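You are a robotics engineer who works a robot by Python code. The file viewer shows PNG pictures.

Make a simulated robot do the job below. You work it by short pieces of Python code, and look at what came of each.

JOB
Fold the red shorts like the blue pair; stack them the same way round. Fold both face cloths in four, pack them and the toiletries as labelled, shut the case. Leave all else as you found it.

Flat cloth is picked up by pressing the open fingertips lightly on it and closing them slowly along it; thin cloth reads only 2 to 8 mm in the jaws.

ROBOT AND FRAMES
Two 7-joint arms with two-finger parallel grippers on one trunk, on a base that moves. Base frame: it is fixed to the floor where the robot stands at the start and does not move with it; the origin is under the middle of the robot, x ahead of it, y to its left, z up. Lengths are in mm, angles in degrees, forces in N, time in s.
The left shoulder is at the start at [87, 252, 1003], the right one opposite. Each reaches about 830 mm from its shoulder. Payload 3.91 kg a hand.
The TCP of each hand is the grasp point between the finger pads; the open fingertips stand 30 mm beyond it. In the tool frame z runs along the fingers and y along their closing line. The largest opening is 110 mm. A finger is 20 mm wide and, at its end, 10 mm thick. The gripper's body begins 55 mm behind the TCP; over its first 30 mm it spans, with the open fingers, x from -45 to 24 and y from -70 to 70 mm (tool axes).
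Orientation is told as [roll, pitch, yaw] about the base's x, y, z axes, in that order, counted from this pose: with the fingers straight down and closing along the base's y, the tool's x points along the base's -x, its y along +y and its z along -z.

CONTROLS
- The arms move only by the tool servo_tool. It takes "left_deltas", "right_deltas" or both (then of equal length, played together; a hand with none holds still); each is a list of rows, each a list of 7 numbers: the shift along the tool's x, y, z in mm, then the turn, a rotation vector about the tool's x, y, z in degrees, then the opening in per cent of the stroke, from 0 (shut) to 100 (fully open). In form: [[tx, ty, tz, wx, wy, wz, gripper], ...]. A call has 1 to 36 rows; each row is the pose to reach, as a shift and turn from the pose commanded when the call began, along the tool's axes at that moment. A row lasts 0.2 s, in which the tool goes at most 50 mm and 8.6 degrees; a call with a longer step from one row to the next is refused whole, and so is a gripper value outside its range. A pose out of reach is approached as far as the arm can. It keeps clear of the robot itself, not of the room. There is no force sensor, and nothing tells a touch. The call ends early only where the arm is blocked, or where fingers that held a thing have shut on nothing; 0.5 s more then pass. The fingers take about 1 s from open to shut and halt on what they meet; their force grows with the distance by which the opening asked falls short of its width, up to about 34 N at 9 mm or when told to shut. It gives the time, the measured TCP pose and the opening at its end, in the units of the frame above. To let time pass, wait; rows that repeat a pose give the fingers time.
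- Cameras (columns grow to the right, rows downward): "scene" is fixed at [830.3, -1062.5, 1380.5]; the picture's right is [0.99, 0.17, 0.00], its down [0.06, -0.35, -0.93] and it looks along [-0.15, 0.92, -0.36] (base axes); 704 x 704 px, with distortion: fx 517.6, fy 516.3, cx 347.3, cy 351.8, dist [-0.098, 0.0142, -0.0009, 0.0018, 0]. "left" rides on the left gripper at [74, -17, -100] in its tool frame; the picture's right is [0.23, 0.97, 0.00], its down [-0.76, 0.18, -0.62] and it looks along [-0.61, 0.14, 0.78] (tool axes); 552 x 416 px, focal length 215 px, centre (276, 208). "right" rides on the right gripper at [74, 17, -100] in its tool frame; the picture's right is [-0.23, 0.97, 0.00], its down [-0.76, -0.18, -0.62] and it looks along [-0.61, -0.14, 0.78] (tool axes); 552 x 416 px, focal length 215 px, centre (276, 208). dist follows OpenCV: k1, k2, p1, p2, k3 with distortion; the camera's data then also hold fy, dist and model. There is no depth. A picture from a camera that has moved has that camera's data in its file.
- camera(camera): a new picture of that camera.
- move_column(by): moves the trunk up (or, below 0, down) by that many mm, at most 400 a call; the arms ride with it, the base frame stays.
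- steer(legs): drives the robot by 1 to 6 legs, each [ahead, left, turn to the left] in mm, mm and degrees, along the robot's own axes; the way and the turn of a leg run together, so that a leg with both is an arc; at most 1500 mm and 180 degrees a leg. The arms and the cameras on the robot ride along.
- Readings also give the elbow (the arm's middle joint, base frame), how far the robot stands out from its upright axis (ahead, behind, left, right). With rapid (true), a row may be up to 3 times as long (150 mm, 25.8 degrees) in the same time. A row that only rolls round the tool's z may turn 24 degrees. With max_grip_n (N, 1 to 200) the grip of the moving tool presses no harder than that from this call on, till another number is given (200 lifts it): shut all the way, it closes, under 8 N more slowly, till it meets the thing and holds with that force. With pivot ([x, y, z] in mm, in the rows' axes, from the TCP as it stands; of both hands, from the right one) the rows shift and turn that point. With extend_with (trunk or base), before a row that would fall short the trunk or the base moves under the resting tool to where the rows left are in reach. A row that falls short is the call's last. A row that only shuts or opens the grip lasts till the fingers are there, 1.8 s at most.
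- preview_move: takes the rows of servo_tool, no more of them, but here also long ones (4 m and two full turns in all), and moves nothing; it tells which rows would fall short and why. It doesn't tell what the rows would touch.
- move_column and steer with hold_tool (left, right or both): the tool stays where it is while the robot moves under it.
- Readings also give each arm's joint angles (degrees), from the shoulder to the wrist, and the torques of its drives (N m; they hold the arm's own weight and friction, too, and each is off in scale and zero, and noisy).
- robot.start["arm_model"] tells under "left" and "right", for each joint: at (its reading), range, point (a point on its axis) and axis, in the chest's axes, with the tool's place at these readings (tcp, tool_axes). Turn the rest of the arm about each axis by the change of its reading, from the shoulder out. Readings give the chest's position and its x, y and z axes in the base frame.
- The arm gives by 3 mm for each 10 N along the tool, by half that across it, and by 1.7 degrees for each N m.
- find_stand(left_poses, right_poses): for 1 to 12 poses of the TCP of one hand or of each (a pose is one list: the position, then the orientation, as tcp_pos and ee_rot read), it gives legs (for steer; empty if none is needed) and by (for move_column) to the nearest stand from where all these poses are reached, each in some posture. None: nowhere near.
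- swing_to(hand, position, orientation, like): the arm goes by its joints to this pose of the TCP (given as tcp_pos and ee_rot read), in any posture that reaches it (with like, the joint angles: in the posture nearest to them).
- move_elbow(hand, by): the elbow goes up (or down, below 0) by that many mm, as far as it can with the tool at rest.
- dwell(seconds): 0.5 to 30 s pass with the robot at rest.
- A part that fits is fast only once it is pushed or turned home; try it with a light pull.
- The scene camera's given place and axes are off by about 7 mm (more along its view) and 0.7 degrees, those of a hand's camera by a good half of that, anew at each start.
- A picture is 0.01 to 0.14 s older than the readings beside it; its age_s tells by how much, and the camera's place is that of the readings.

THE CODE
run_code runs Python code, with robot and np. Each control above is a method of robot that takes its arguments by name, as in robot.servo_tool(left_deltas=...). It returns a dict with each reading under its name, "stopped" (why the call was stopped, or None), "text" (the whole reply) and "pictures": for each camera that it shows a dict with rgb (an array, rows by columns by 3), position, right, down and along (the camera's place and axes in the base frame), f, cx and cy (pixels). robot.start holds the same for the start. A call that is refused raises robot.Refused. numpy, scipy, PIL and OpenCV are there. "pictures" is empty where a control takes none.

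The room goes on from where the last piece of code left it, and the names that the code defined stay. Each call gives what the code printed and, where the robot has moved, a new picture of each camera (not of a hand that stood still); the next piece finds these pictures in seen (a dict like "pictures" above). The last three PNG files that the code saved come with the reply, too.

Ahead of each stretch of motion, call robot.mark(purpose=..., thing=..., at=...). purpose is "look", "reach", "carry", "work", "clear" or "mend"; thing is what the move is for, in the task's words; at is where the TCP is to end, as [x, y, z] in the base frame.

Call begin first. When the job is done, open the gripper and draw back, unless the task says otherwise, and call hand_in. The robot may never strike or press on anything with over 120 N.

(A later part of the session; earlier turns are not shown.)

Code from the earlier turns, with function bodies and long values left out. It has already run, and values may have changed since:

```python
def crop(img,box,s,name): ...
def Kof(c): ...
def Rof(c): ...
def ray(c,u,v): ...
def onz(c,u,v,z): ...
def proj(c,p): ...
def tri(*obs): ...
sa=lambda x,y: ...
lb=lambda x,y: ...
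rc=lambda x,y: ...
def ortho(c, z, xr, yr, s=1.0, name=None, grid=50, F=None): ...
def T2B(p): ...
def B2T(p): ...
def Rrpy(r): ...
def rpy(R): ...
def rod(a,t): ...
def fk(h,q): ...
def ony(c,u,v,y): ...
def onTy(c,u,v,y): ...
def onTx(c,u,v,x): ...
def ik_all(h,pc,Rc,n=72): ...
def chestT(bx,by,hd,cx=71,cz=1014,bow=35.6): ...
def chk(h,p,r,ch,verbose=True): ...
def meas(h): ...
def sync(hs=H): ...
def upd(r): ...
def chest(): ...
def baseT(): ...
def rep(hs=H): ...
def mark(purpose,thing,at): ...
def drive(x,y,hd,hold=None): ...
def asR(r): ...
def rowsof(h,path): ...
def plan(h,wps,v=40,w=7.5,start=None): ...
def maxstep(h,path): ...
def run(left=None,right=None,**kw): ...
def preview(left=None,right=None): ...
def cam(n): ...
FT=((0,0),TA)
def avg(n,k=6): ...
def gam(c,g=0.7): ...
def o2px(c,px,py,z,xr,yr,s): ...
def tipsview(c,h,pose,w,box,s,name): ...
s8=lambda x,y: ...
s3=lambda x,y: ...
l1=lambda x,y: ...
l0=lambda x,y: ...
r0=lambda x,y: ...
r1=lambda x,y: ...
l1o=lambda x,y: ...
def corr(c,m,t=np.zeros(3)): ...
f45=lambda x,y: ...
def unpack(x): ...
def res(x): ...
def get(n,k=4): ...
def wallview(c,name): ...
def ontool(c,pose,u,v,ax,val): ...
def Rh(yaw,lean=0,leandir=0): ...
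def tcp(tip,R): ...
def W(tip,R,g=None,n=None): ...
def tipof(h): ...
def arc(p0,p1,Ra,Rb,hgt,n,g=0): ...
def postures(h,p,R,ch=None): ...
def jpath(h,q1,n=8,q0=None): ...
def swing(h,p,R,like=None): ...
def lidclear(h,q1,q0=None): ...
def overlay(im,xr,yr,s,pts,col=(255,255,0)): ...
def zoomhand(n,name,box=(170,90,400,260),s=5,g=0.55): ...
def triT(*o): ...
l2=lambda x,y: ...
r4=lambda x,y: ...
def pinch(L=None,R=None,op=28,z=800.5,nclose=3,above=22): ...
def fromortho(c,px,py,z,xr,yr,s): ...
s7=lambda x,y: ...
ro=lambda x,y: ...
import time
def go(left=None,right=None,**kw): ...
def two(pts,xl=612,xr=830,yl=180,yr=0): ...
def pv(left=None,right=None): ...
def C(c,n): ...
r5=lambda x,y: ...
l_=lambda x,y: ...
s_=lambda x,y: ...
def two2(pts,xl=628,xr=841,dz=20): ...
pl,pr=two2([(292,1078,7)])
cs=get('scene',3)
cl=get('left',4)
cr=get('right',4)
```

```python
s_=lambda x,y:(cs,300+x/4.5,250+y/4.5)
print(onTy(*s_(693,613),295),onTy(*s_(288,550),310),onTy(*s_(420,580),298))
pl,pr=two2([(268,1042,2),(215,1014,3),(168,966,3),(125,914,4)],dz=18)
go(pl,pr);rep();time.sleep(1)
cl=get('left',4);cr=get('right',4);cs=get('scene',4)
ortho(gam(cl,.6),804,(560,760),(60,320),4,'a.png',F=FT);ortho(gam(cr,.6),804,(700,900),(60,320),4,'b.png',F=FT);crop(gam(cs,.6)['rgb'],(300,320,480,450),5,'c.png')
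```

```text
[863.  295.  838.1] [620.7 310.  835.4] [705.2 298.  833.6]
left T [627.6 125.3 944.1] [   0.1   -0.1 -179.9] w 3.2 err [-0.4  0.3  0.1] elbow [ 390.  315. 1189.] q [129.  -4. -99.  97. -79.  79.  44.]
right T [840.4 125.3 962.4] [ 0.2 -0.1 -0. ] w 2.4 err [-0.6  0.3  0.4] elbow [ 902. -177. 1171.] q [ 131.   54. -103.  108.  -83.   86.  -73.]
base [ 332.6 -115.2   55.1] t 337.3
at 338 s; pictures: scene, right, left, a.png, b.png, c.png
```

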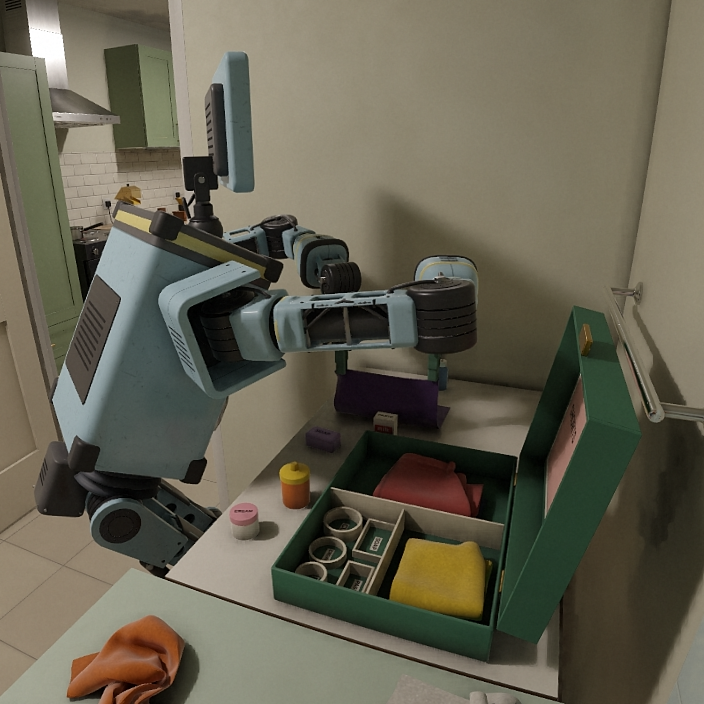

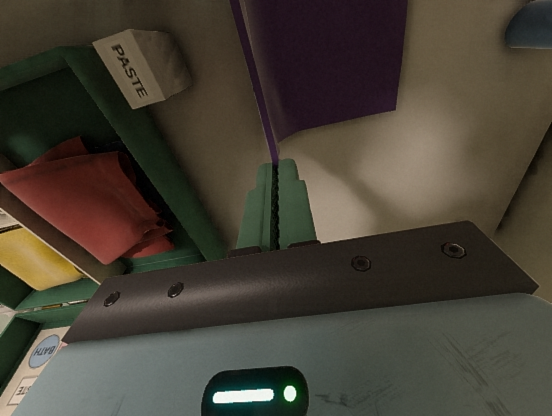

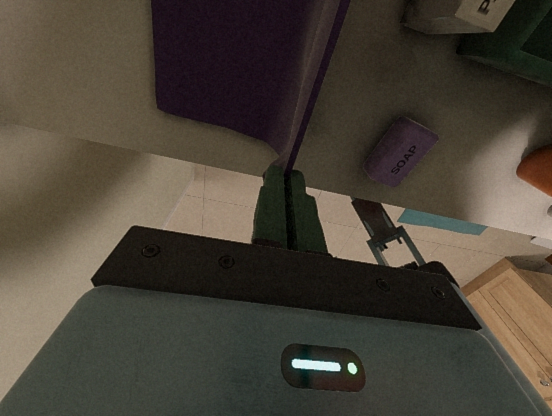

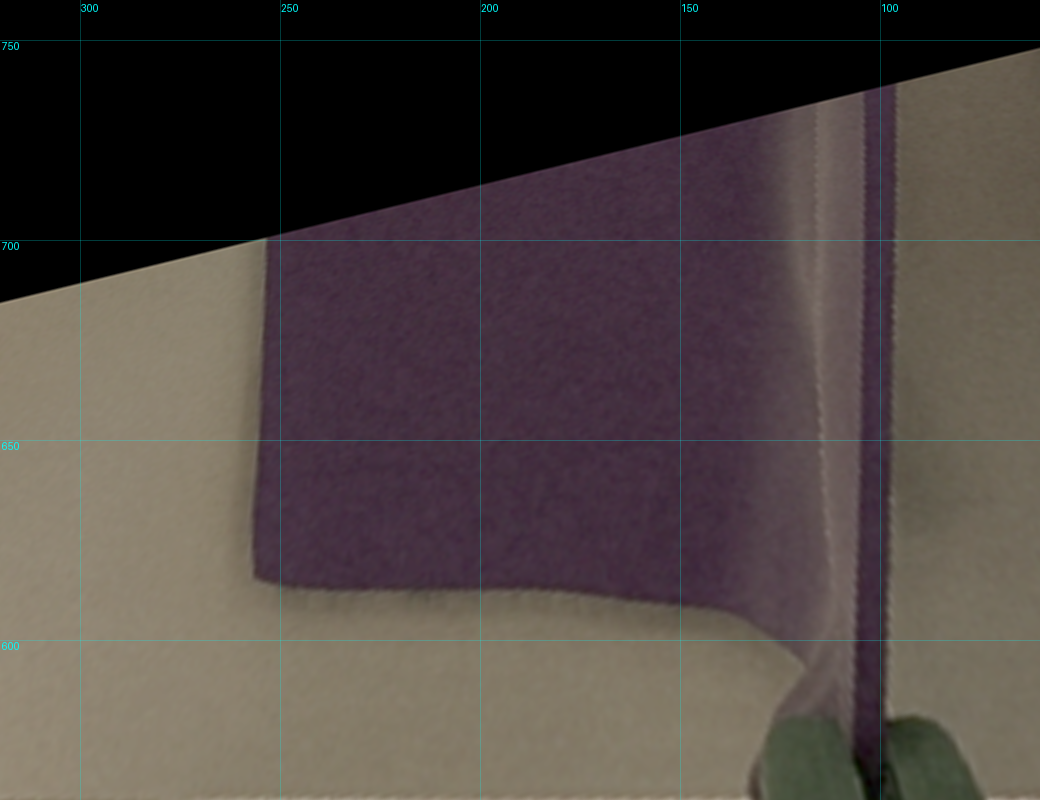

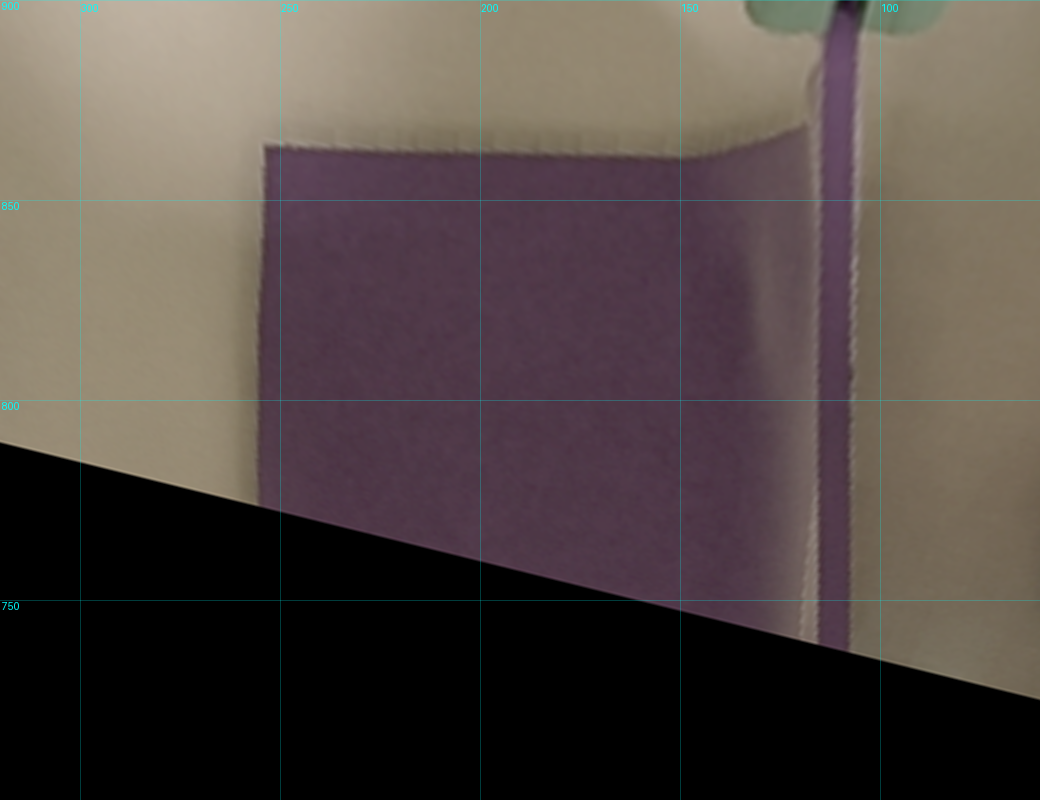

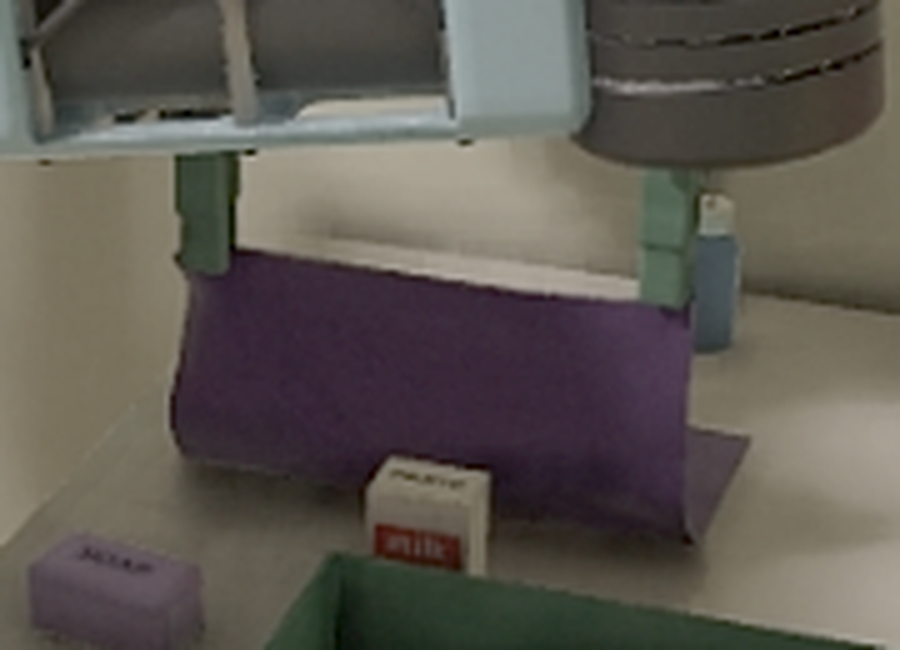

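```python
mark('work','purple face cloth',[851,252,814])
pl=plan('left',[W([x,y,z],Rh(180,l,90),0,n) for x,y,z,l,n in[(634,176,888,10,3),(638,212,850,19,3),(638,240,817,27,3)]])
pr=plan('right',[W([x,y,z],Rh(0,l,90),0,n) for x,y,z,l,n in[(847,181,902,10,3),(851,220,858,19,3),(851,251,816,25,3)]])
go(pl,pr);rep();time.sleep(.5)
cl=get('left',4);cr=get('right',4);cs=get('scene',4)
ortho(gam(cl,.6),808,(560,760),(60,320),4,'a.png',F=FT);ortho(gam(cr,.6),808,(700,900),(60,320),4,'b.png',F=FT);crop(gam(cs,.6)['rgb'],(300,320,480,450),5,'c.png')
```

```text
STOP clock: 340.0
left_tcp_pos: [673.9, 127.1, 843.1]
left_ee_rot: [27.0, 0.1, 169.0]
left_width: 3.2
left_joint angles: [107.8, 7.8, -96.2, 71.2, -69.4, 76.7, 3.7]
left_joint torques: [17.53, 0.47, 9.69, 0.89, 0.26, -0.14, 0.0]
left_elbow: [397.3, 288.9, 1070.0]
right_tcp_pos: [886.1, 96.4, 843.6]
right_ee_rot: [-24.9, -0.1, -10.8]
right_width: 0.0
right_joint angles: [112.7, 8.3, -109.3, 35.8, -80.1, 99.1, -98.4]
right_joint torques: [22.25, -0.1, 4.21, -1.85, -0.13, 0.37, -0.02]
right_elbow: [774.0, -96.9, 1090.9]
left joints allow a turn about the tool's z of: [170.0, -190.0]
right joints allow a turn about the tool's z of: [270.0, -70.0]
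trunk travel left (down, up): [-393.0, 122.0]
robot x, y, heading: [304.5, -176.5, 44.1]
stands out: [740.0, 290.0, 340.0, 350.0]
chest position: [334.5, -144.3, 1138.1]
chest axes: [[0.6371, 0.6174, -0.4614], [-0.6959, 0.7181, 0.0], [0.3313, 0.3212, 0.8872]]
stopped in row 9 (right hand): the held thing left the tool; the commanded pose is now the measured one
STOPPED: stopped in row 9 (right hand): the held thing left the tool; the commanded pose is now the measured one
left T [637.3 253.4 843.1] [ 27.    0.1 180. ] w 3.2 err [0. 0. 0.] elbow [ 335.  359. 1070.] q [108.   8. -96.  71. -69.  77.   4.]
right T [851.4 263.7 843.6] [-24.9  -0.1   0.2] w 0.0 err [0. 0. 0.] elbow [ 778.   53. 1091.] q [ 113.    8. -109.   36.  -80.   99.  -98.]
base [ 332.6 -115.2   55.1] t 340.0
at 340 s; pictures: scene, right, left, a.png, b.png, c.png
```

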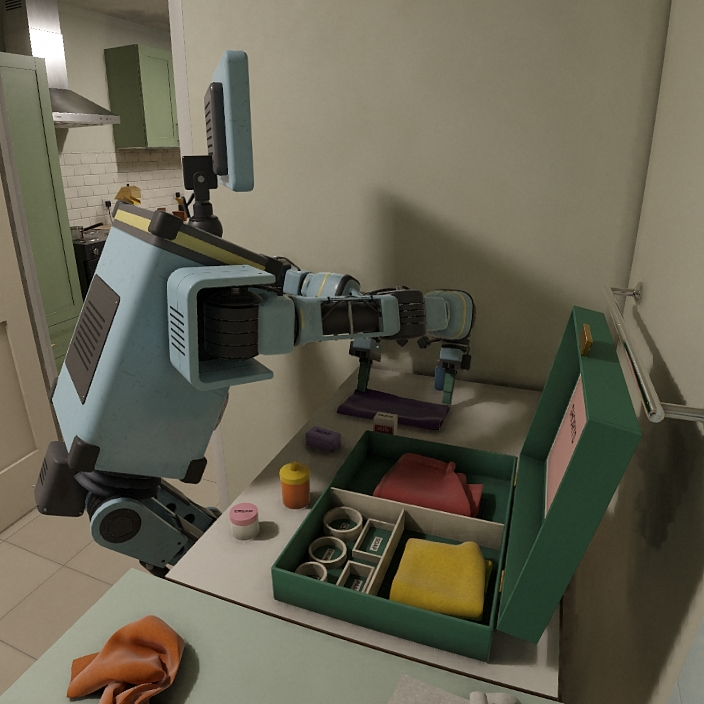

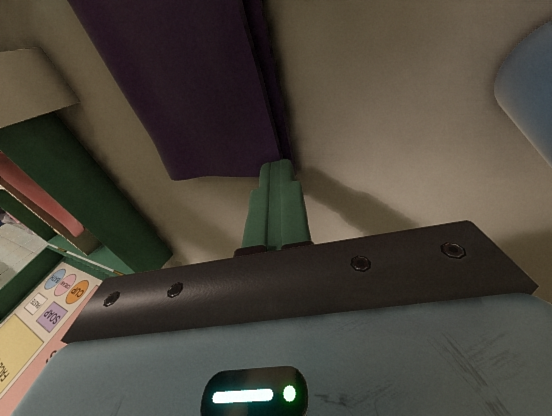

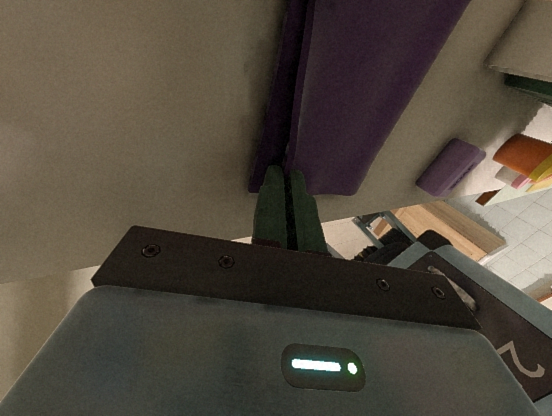

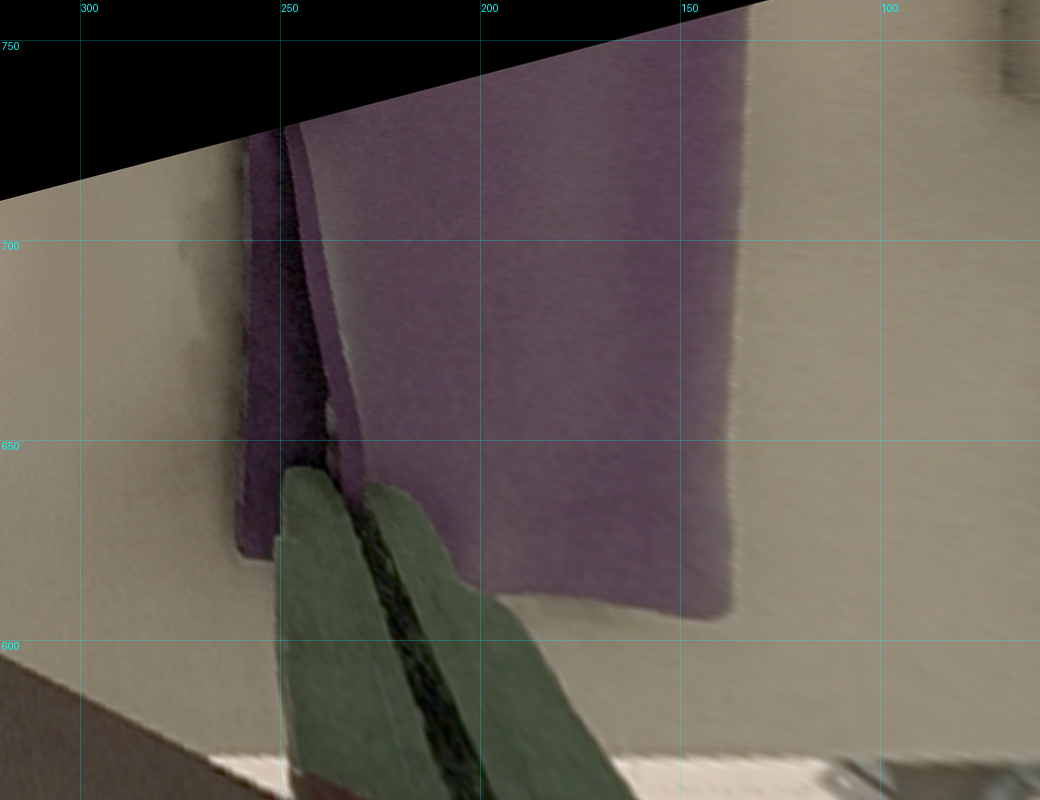

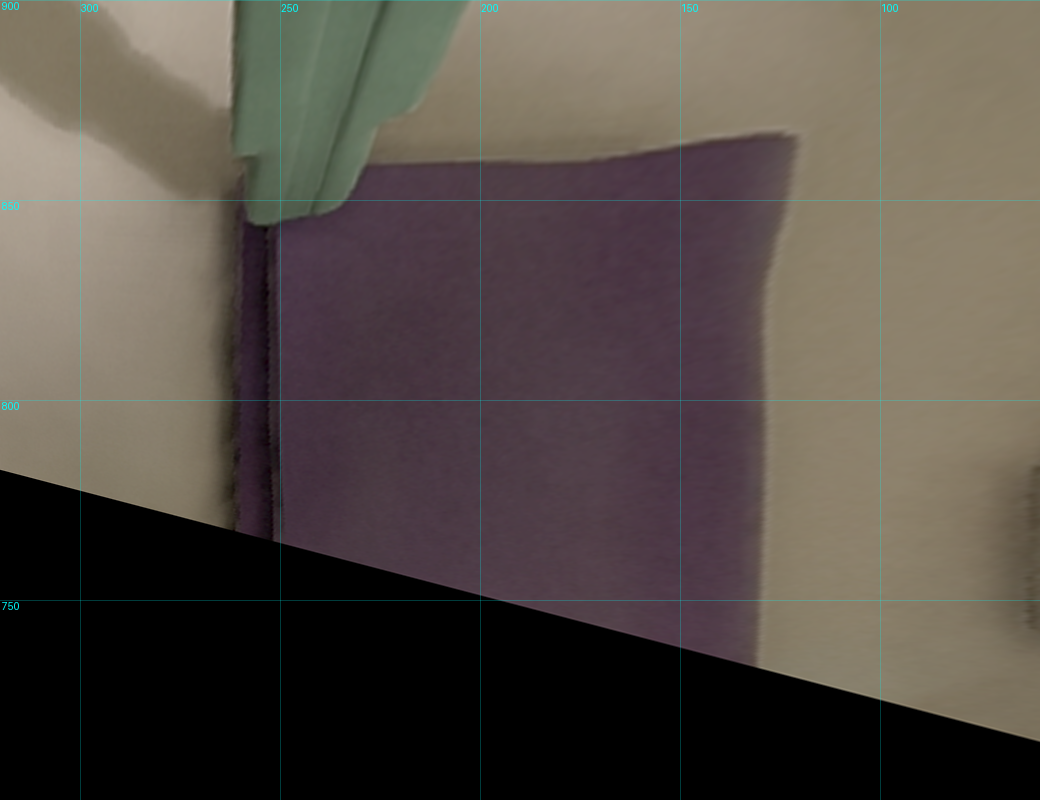

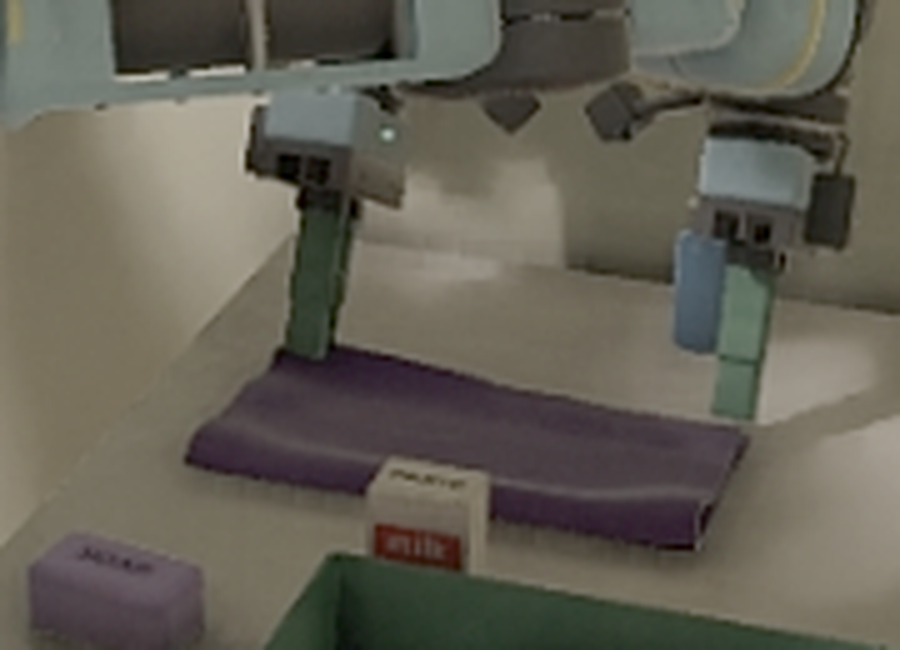

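```python
mark('clear','purple face cloth',[745,192,900])
u=np.array([0,np.sin(np.radians(27)),np.cos(np.radians(27))])
tl=np.array([638,241,817.])
pl=plan('left',[W(tl+3*u+[0,3,0],Rh(180,27,90),14,1),W(tl+38*u+[0,3,0],Rh(180,25,90),18,2),W([605,255,925],Rh(180,10,90),28,3),W([585,255,1010],Rh(180),30,3)])
pr=plan('right',[W([853,255,860],Rh(0,20,90),10,2),W([835,225,915],Rh(-25,8,90),30,4),W([775,190,910],Rh(-90),46,9)])
go(pl,pr);rep();time.sleep(.5)
cl=get('left',4);cr=get('right',6);cs=get('scene',4)
ortho(gam(cl,.6),808,(560,760),(60,320),4,'a.png',F=FT);ortho(gam(cr,.6),808,(580,900),(90,290),3.5,'b.png',F=FT,grid=25);crop(gam(cs,.6)['rgb'],(300,320,480,450),5,'c.png')
```

```text
left T [ 585.1  254.7 1040. ] [   0.    -0.1 -179.8] w 31.2 err [ 0.1 -0.3  0. ] elbow [ 298.  368. 1228.] q [136.  14. -94.  96. -72.  89.  27.]
right T [774.9 189.8 940.3] [  0.    0.2 -89.9] w 47.2 err [-0.1 -0.2  0.3] elbow [ 882.  -95. 1184.] q [ 131.   40. -108.  103.  -82.   79.   26.]
base [ 332.6 -115.2   55.1] t 343.7
at 344 s; pictures: scene, right, left, a.png, b.png, c.png
```

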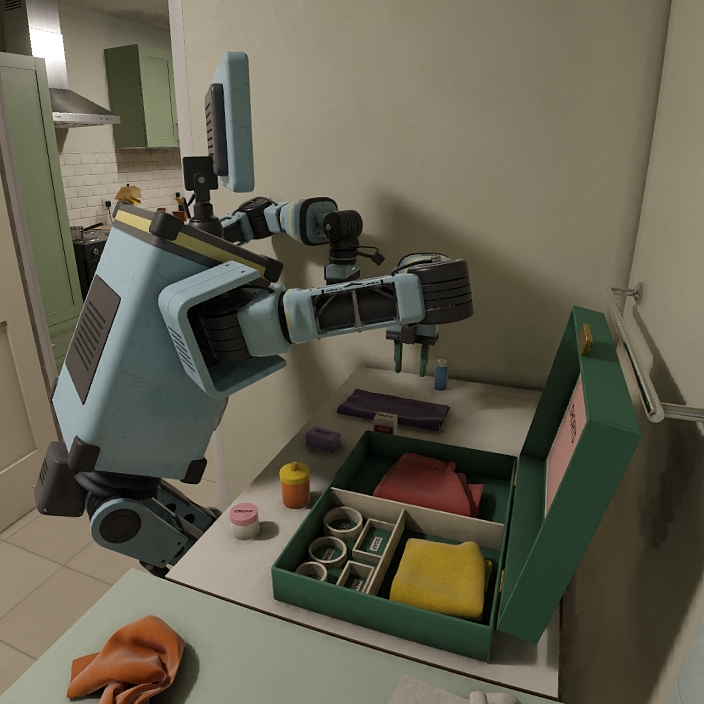

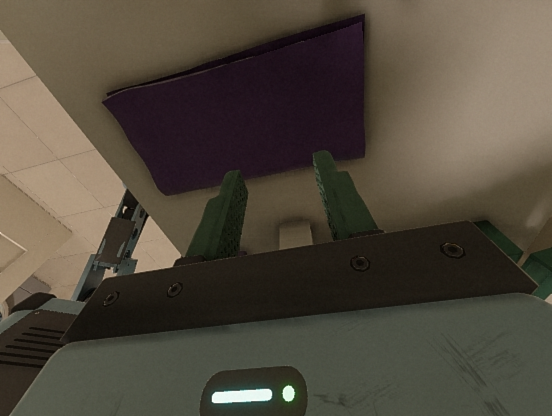

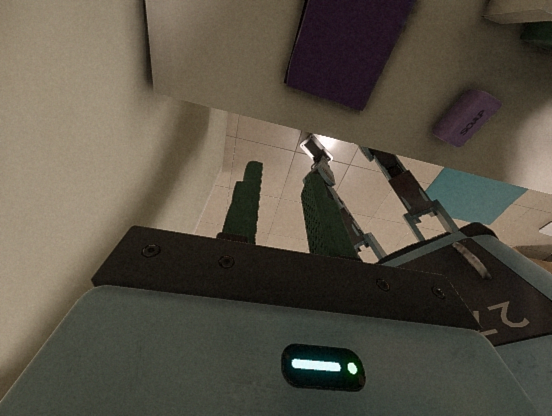

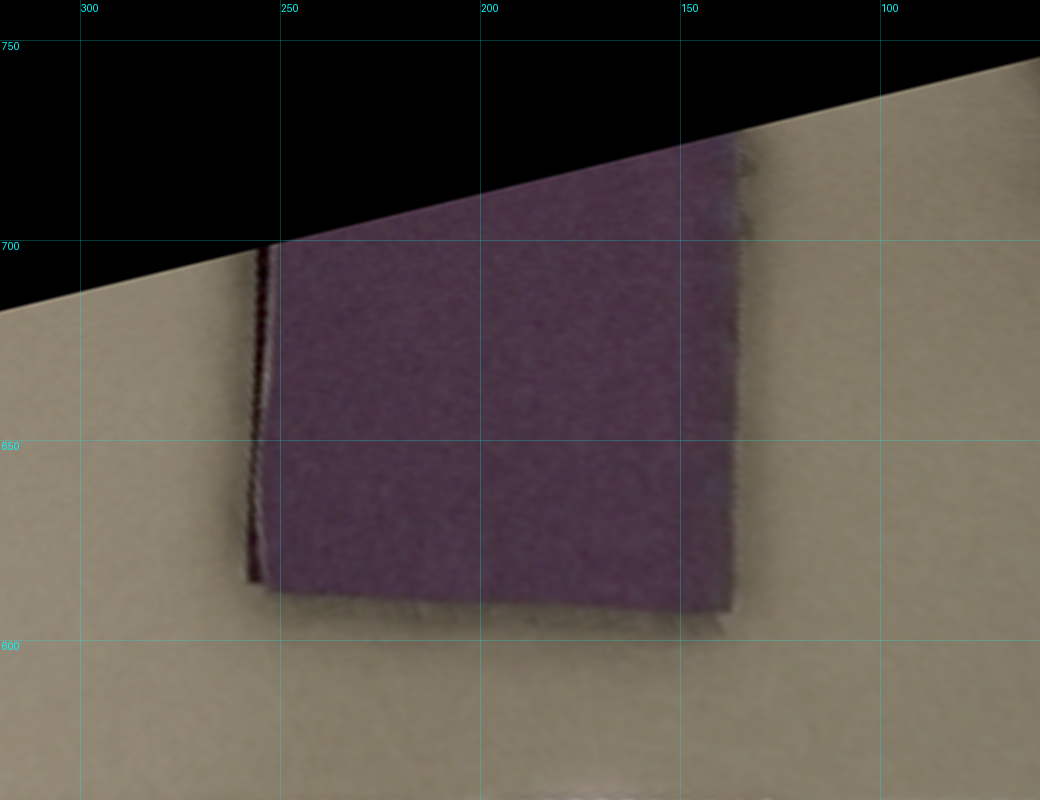

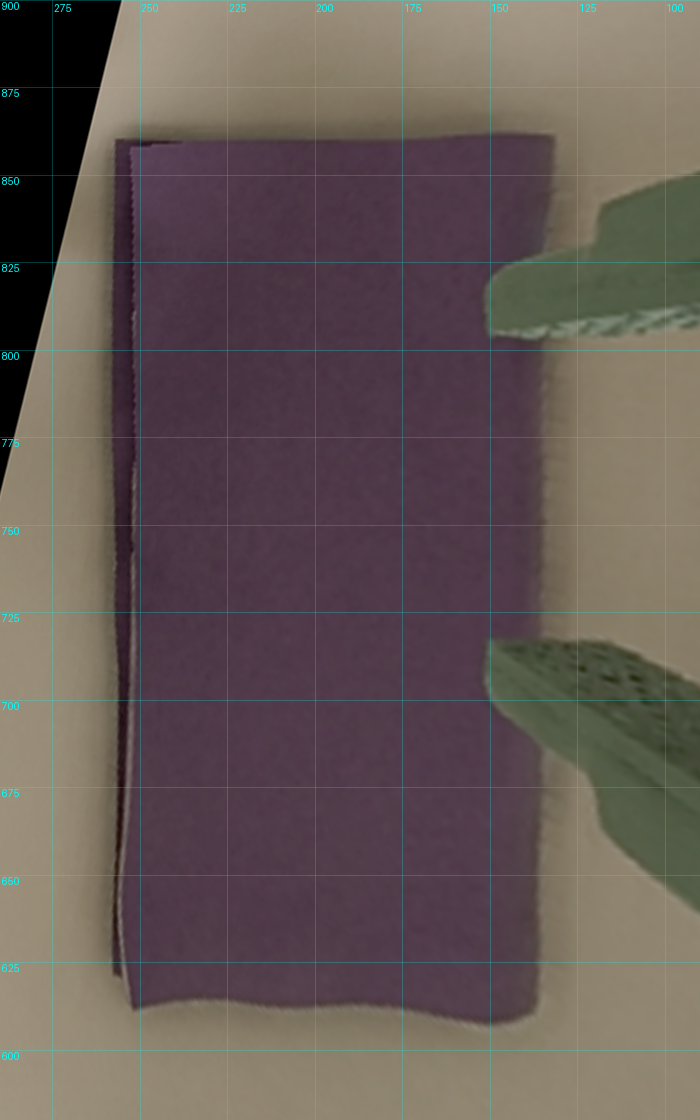

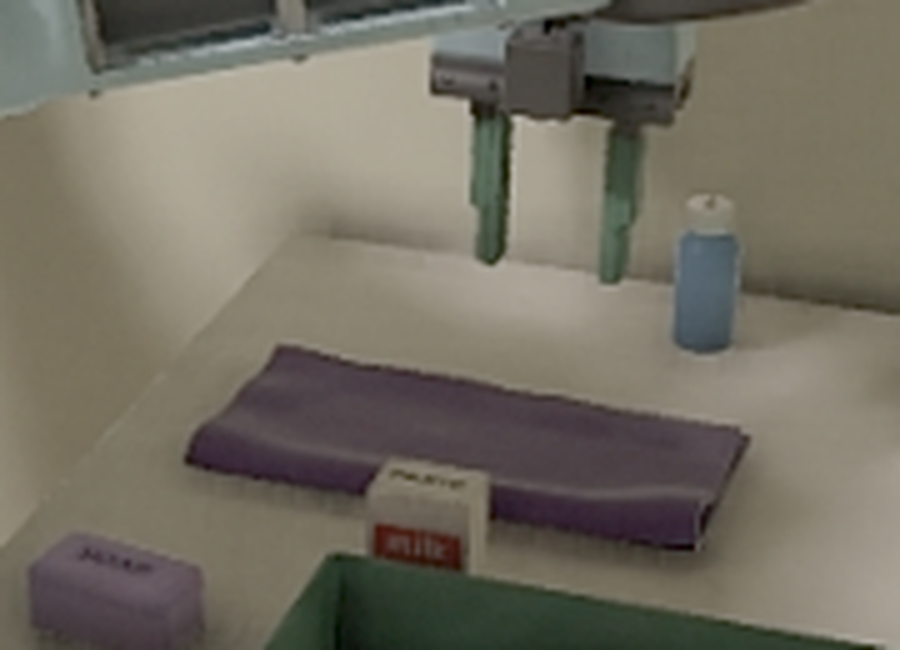

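```python
mark('reach','purple face cloth',[736.5,195,801])
RR=Rh(-90)
go(None,plan('right',[W([737,195,830],RR,46,3),W([737,195,801],RR,46,2)]));print(tipof('right'))
run(None,plan('right',[W([737,195,801],RR,0,4)]));rep(['right'])
cr=get('right',4);crop(gam(cr,.55)['rgb'],(100,0,460,260),3,'b.png')
cl=get('left',4);crop(gam(cl,.55)['rgb'],(230,0,450,130),4,'a.png')
cs=get('scene',4);crop(gam(cs,.6)['rgb'],(320,350,470,450),6,'c.png')
```

```text
[736.8 195.2 805.7]
right T [736.6 196.1 836.1] [  0.1   0.1 -90. ] w 9.2 err [-0.4  1.1  5.1] elbow [ 872.  -59. 1134.] q [ 121.   34. -112.  103.  -92.   69.   34.]
base [ 332.6 -115.2   55.1] t 347.2
at 347 s; pictures: scene, right, b.png, a.png, c.png
```

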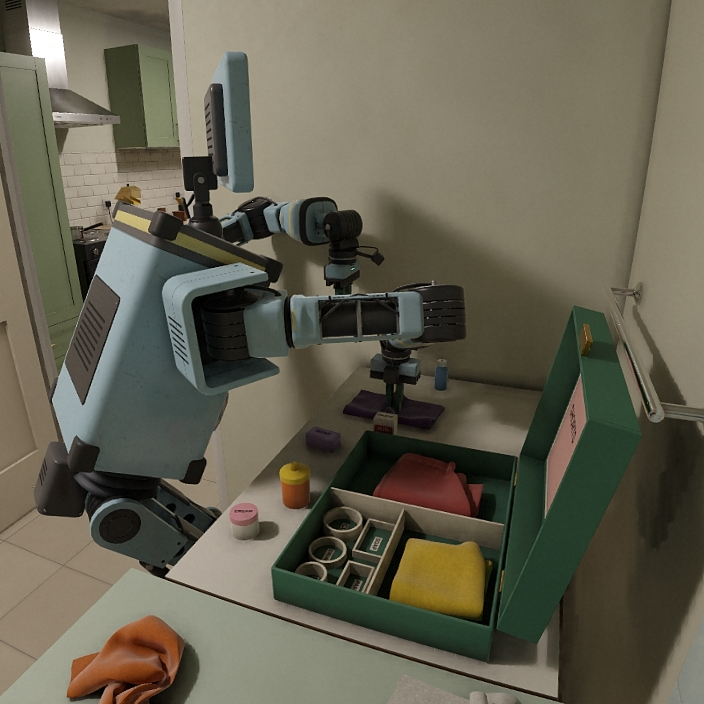

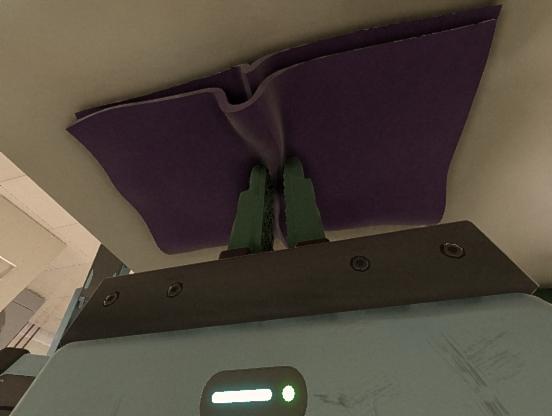

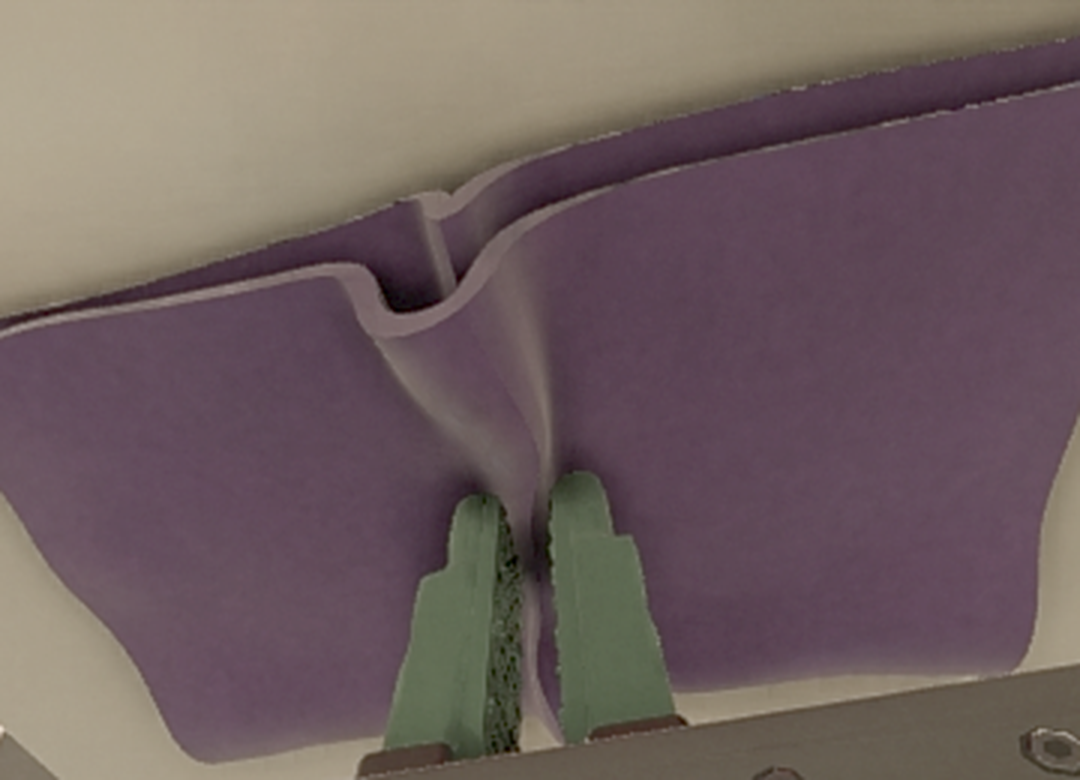

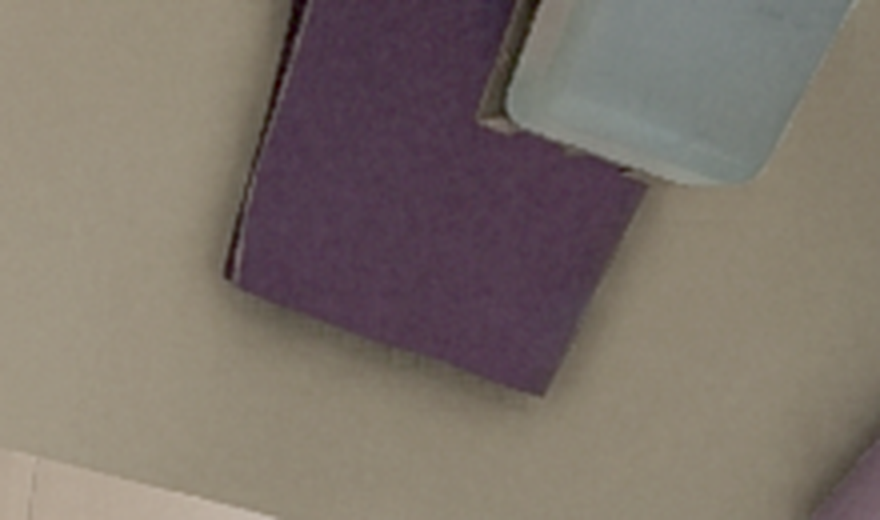

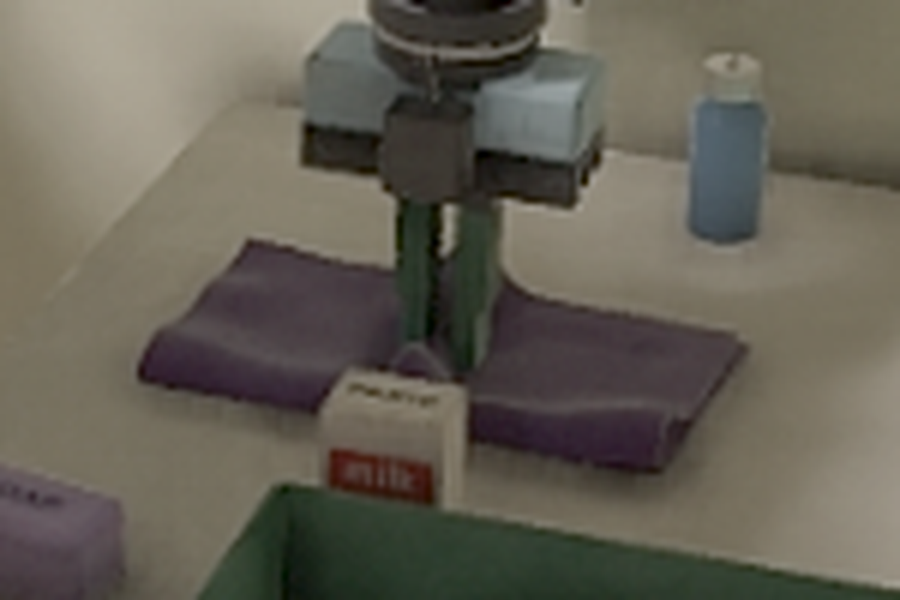

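```python
mark('work','purple face cloth',[770,195,960])
go(None,plan('right',[W([738,195,840],RR,0,3),W([770,192,965],RR,0,5)]));rep(['right']);time.sleep(1)
cr=get('right',4);crop(gam(cr,.55)['rgb'],(100,0,460,260),3,'b.png')
cs=get('scene',4);crop(gam(cs,.6)['rgb'],(350,310,470,430),7,'c.png')
```

```text
right T [770.  192.2 995.3] [  0.   -0.2 -90. ] w 8.8 err [-0.   0.2  0.3] elbow [ 879.  -95. 1207.] q [ 135.   39. -104.  102.  -77.   85.   26.]
base [ 332.6 -115.2   55.1] t 349.6
at 351 s; pictures: scene, right, b.png, c.png
```

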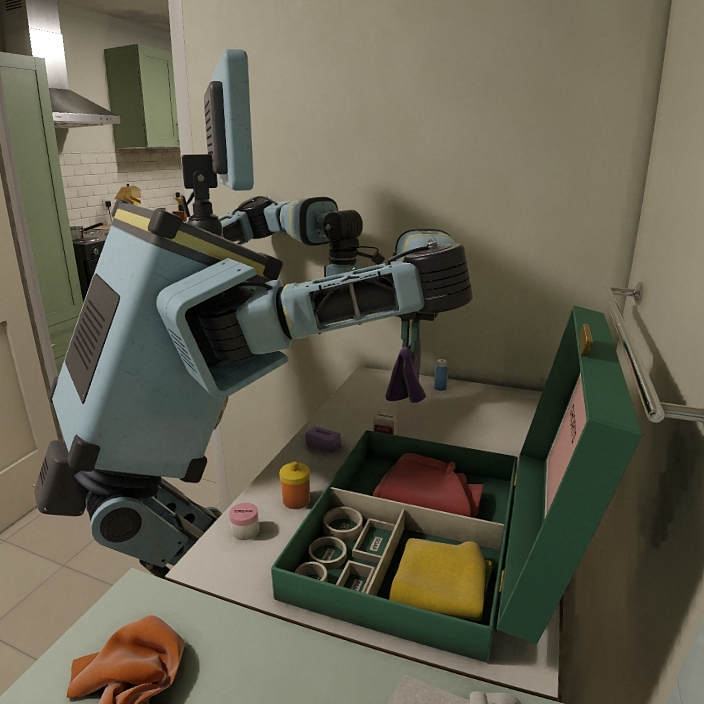

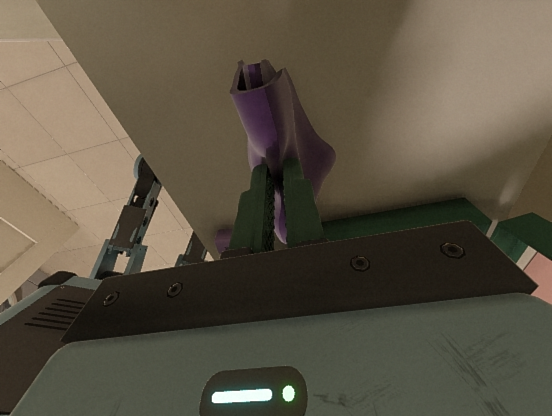

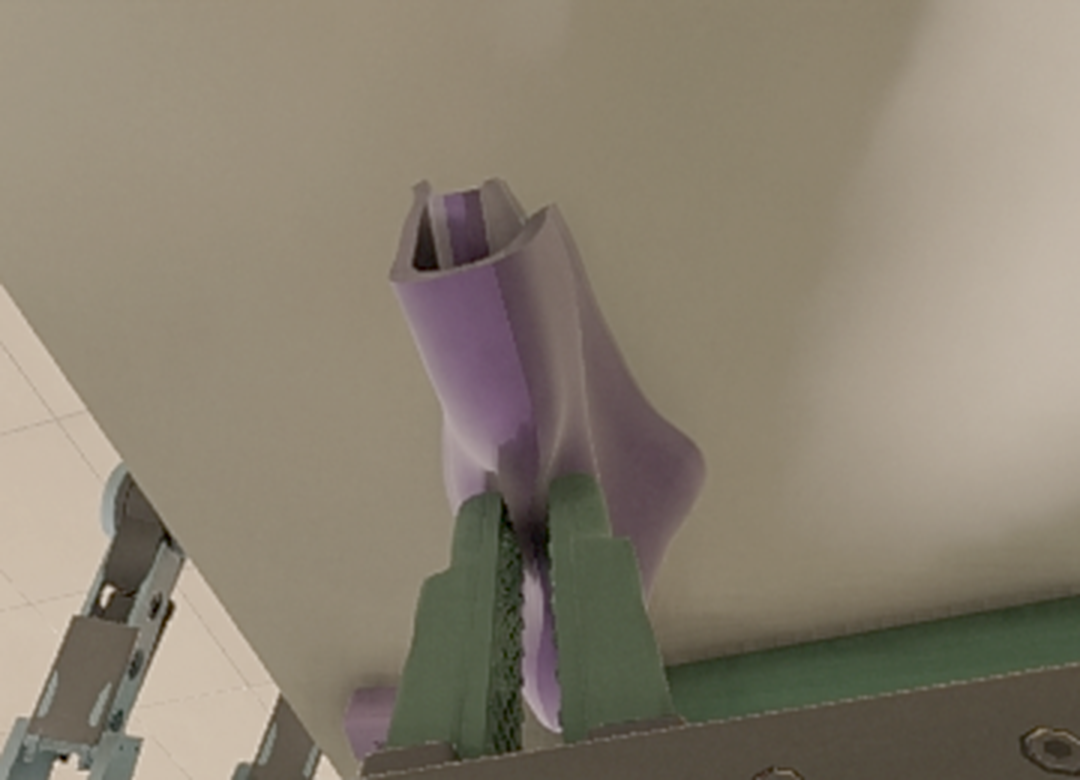

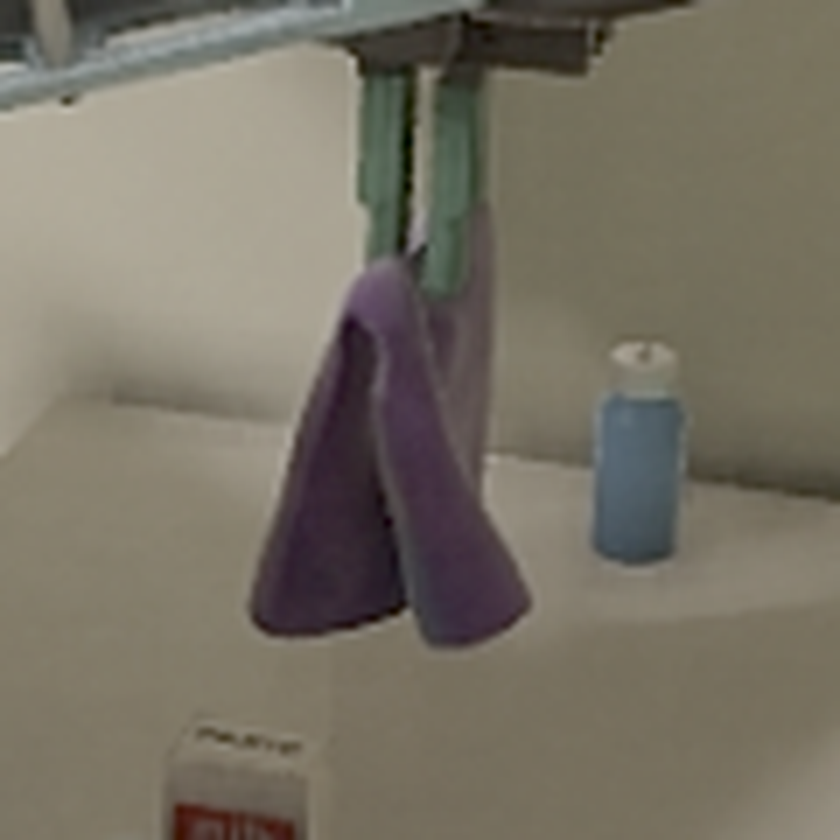

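```python
mark('carry','purple face cloth',[948,-470,1010])
go(None,plan('right',[W([820,175,1020],Rh(-110),0,3),W([880,150,1045],Rh(-135),0,4)]))
drive(329,-118,10);rep()
def P2(pts,x=948): return plan('right',[W([x,y,z],Rh(-180,l,90),0,n) for y,z,l,n in pts])
print(pv(None,P2([(-420,1020,15,4),(-470,985,25,3),(-450,935,35,3),(-400,905,40,3),(-330,880,40,3),(-275,850,40,3)])))
```

```text
left T [ 769.5  -38.8 1040. ] [  0.   -0.1 135. ] w 31.2 err [0. 0. 0.] elbow [ 647.  244. 1228.] q [135.  14. -94.  96. -73.  89.  27.]
right T [ 903.  -321.2 1074.2] [ -0.1   0.2 179.9] w 8.0 err [0. 0. 0.] elbow [ 690. -543. 1231.] q [ 144.   48. -105.   92.  -72.   94.   52.]
base [ 327.2 -118.    10.2] t 355.8
every row is in reach
at 356 s; pictures: scene, right, left
```

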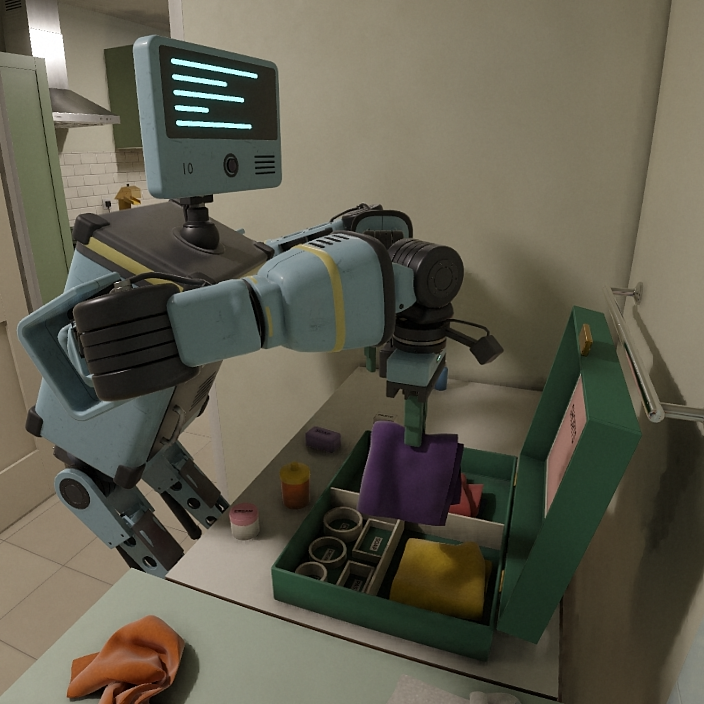

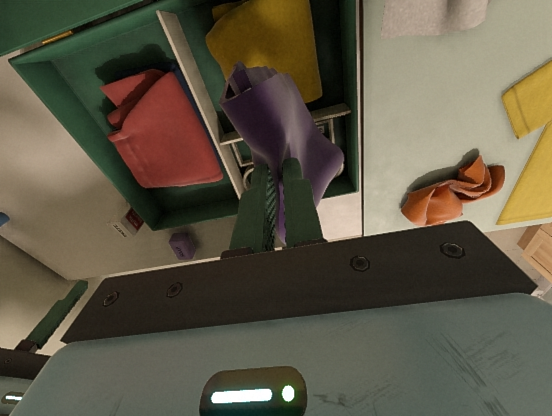

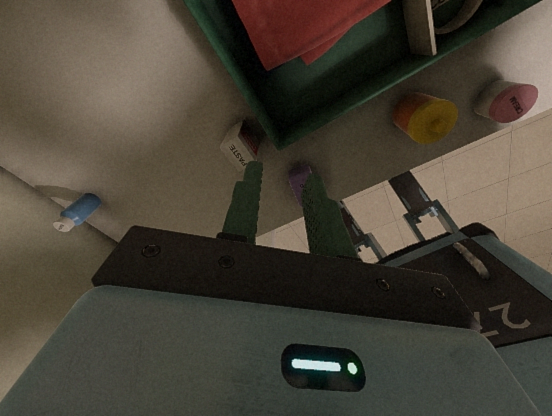

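```python
time.sleep(1.5);cs=get('scene',4);cr=get('right',4)
crop(gam(cs,.6)['rgb'],(340,310,520,560),4,'c.png');crop(gam(cr,.55)['rgb'],(150,0,400,260),3.5,'b.png')
print(tipof('right'),onTy(cs,503,347,-338),onTy(cs,359,510,-355),onTy(cs,446,524,-335),onTy(cs,462,445,-315),onTy(cs,373,425,-321))
```

```text
[ 903.1 -321.2 1044.2] [ 999.  -338.  1184.9] [ 837.6 -355.   934.6] [ 952.7 -335.   926.8] [ 961.5 -315.  1039.2] [ 845.1 -321.  1049.8]
at 358 s; pictures: c.png, b.png
```

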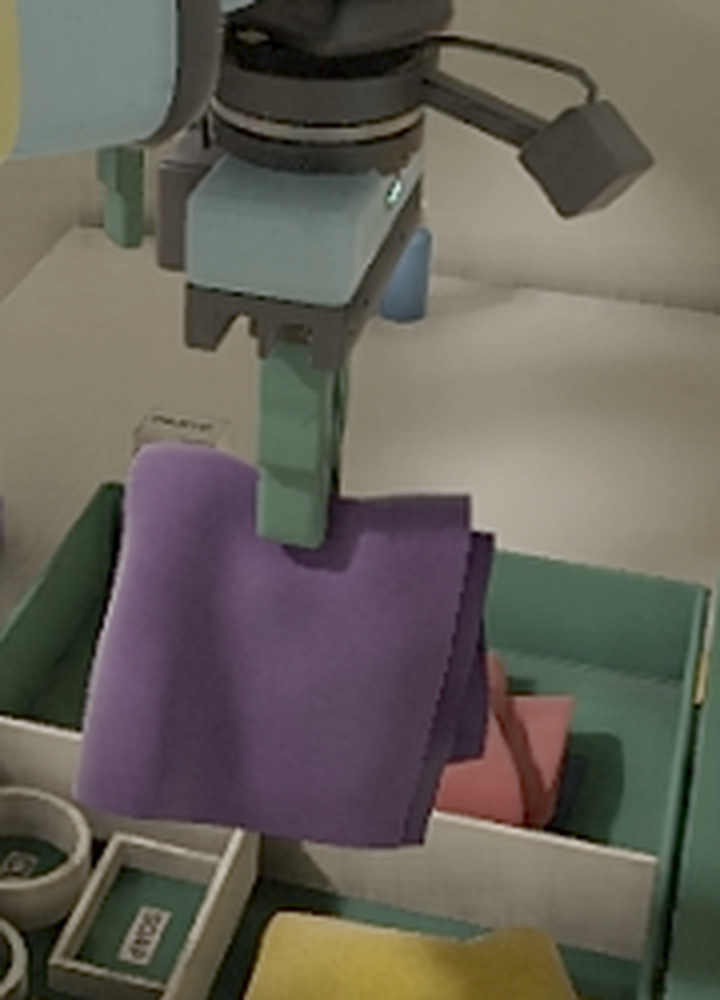

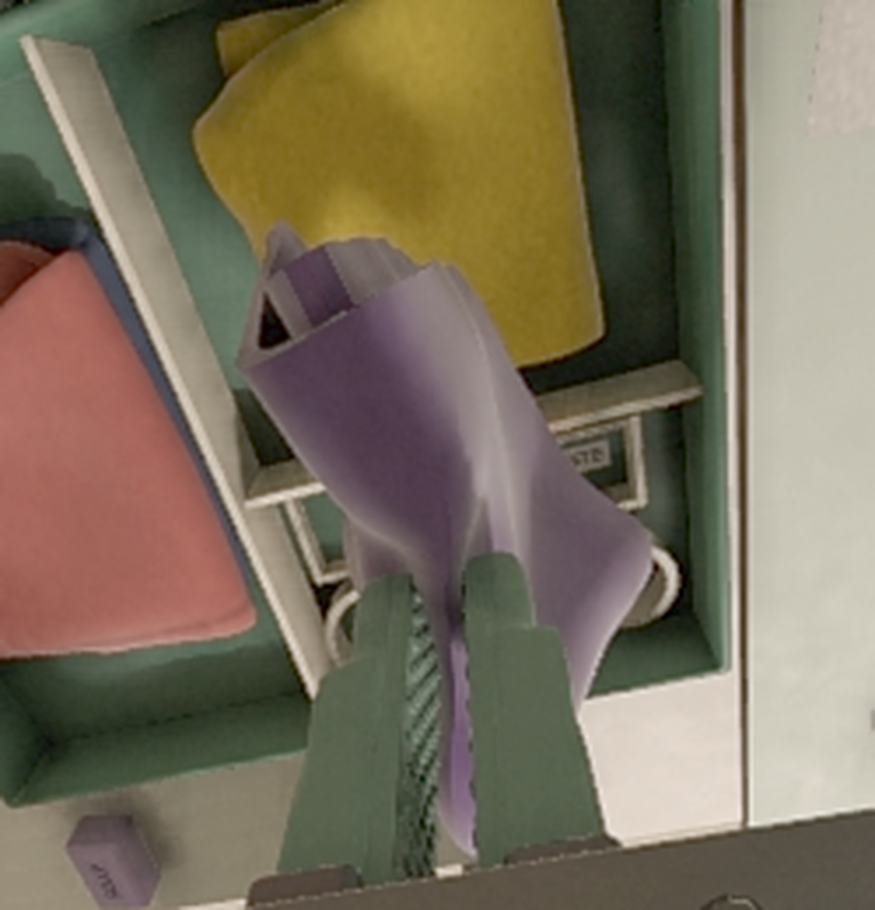

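```python
mark('carry','purple face cloth',[952,-290,858])
pr=P2([(-420,1025,14,4),(-485,990,25,3),(-475,940,34,3),(-415,918,40,3),(-350,897,40,3)],x=951)
go(None,pr);rep(['right']);time.sleep(.5)
cs=get('scene',4);cr=get('right',4)
crop(gam(cs,.6)['rgb'],(360,470,560,680),4.5,'c.png');crop(gam(cr,.55)['rgb'],(130,0,500,260),2.8,'b.png')
```

```text
right T [ 950.4 -331.1  919.9] [ 40.    0.  179.8] w 7.2 err [-0.6 -0.4 -0.1] elbow [ 757. -425. 1170.] q [ 128.   26. -120.   76.  -96.  102.   56.]
base [ 327.2 -118.    10.2] t 362.0
at 363 s; pictures: scene, right, c.png, b.png
```

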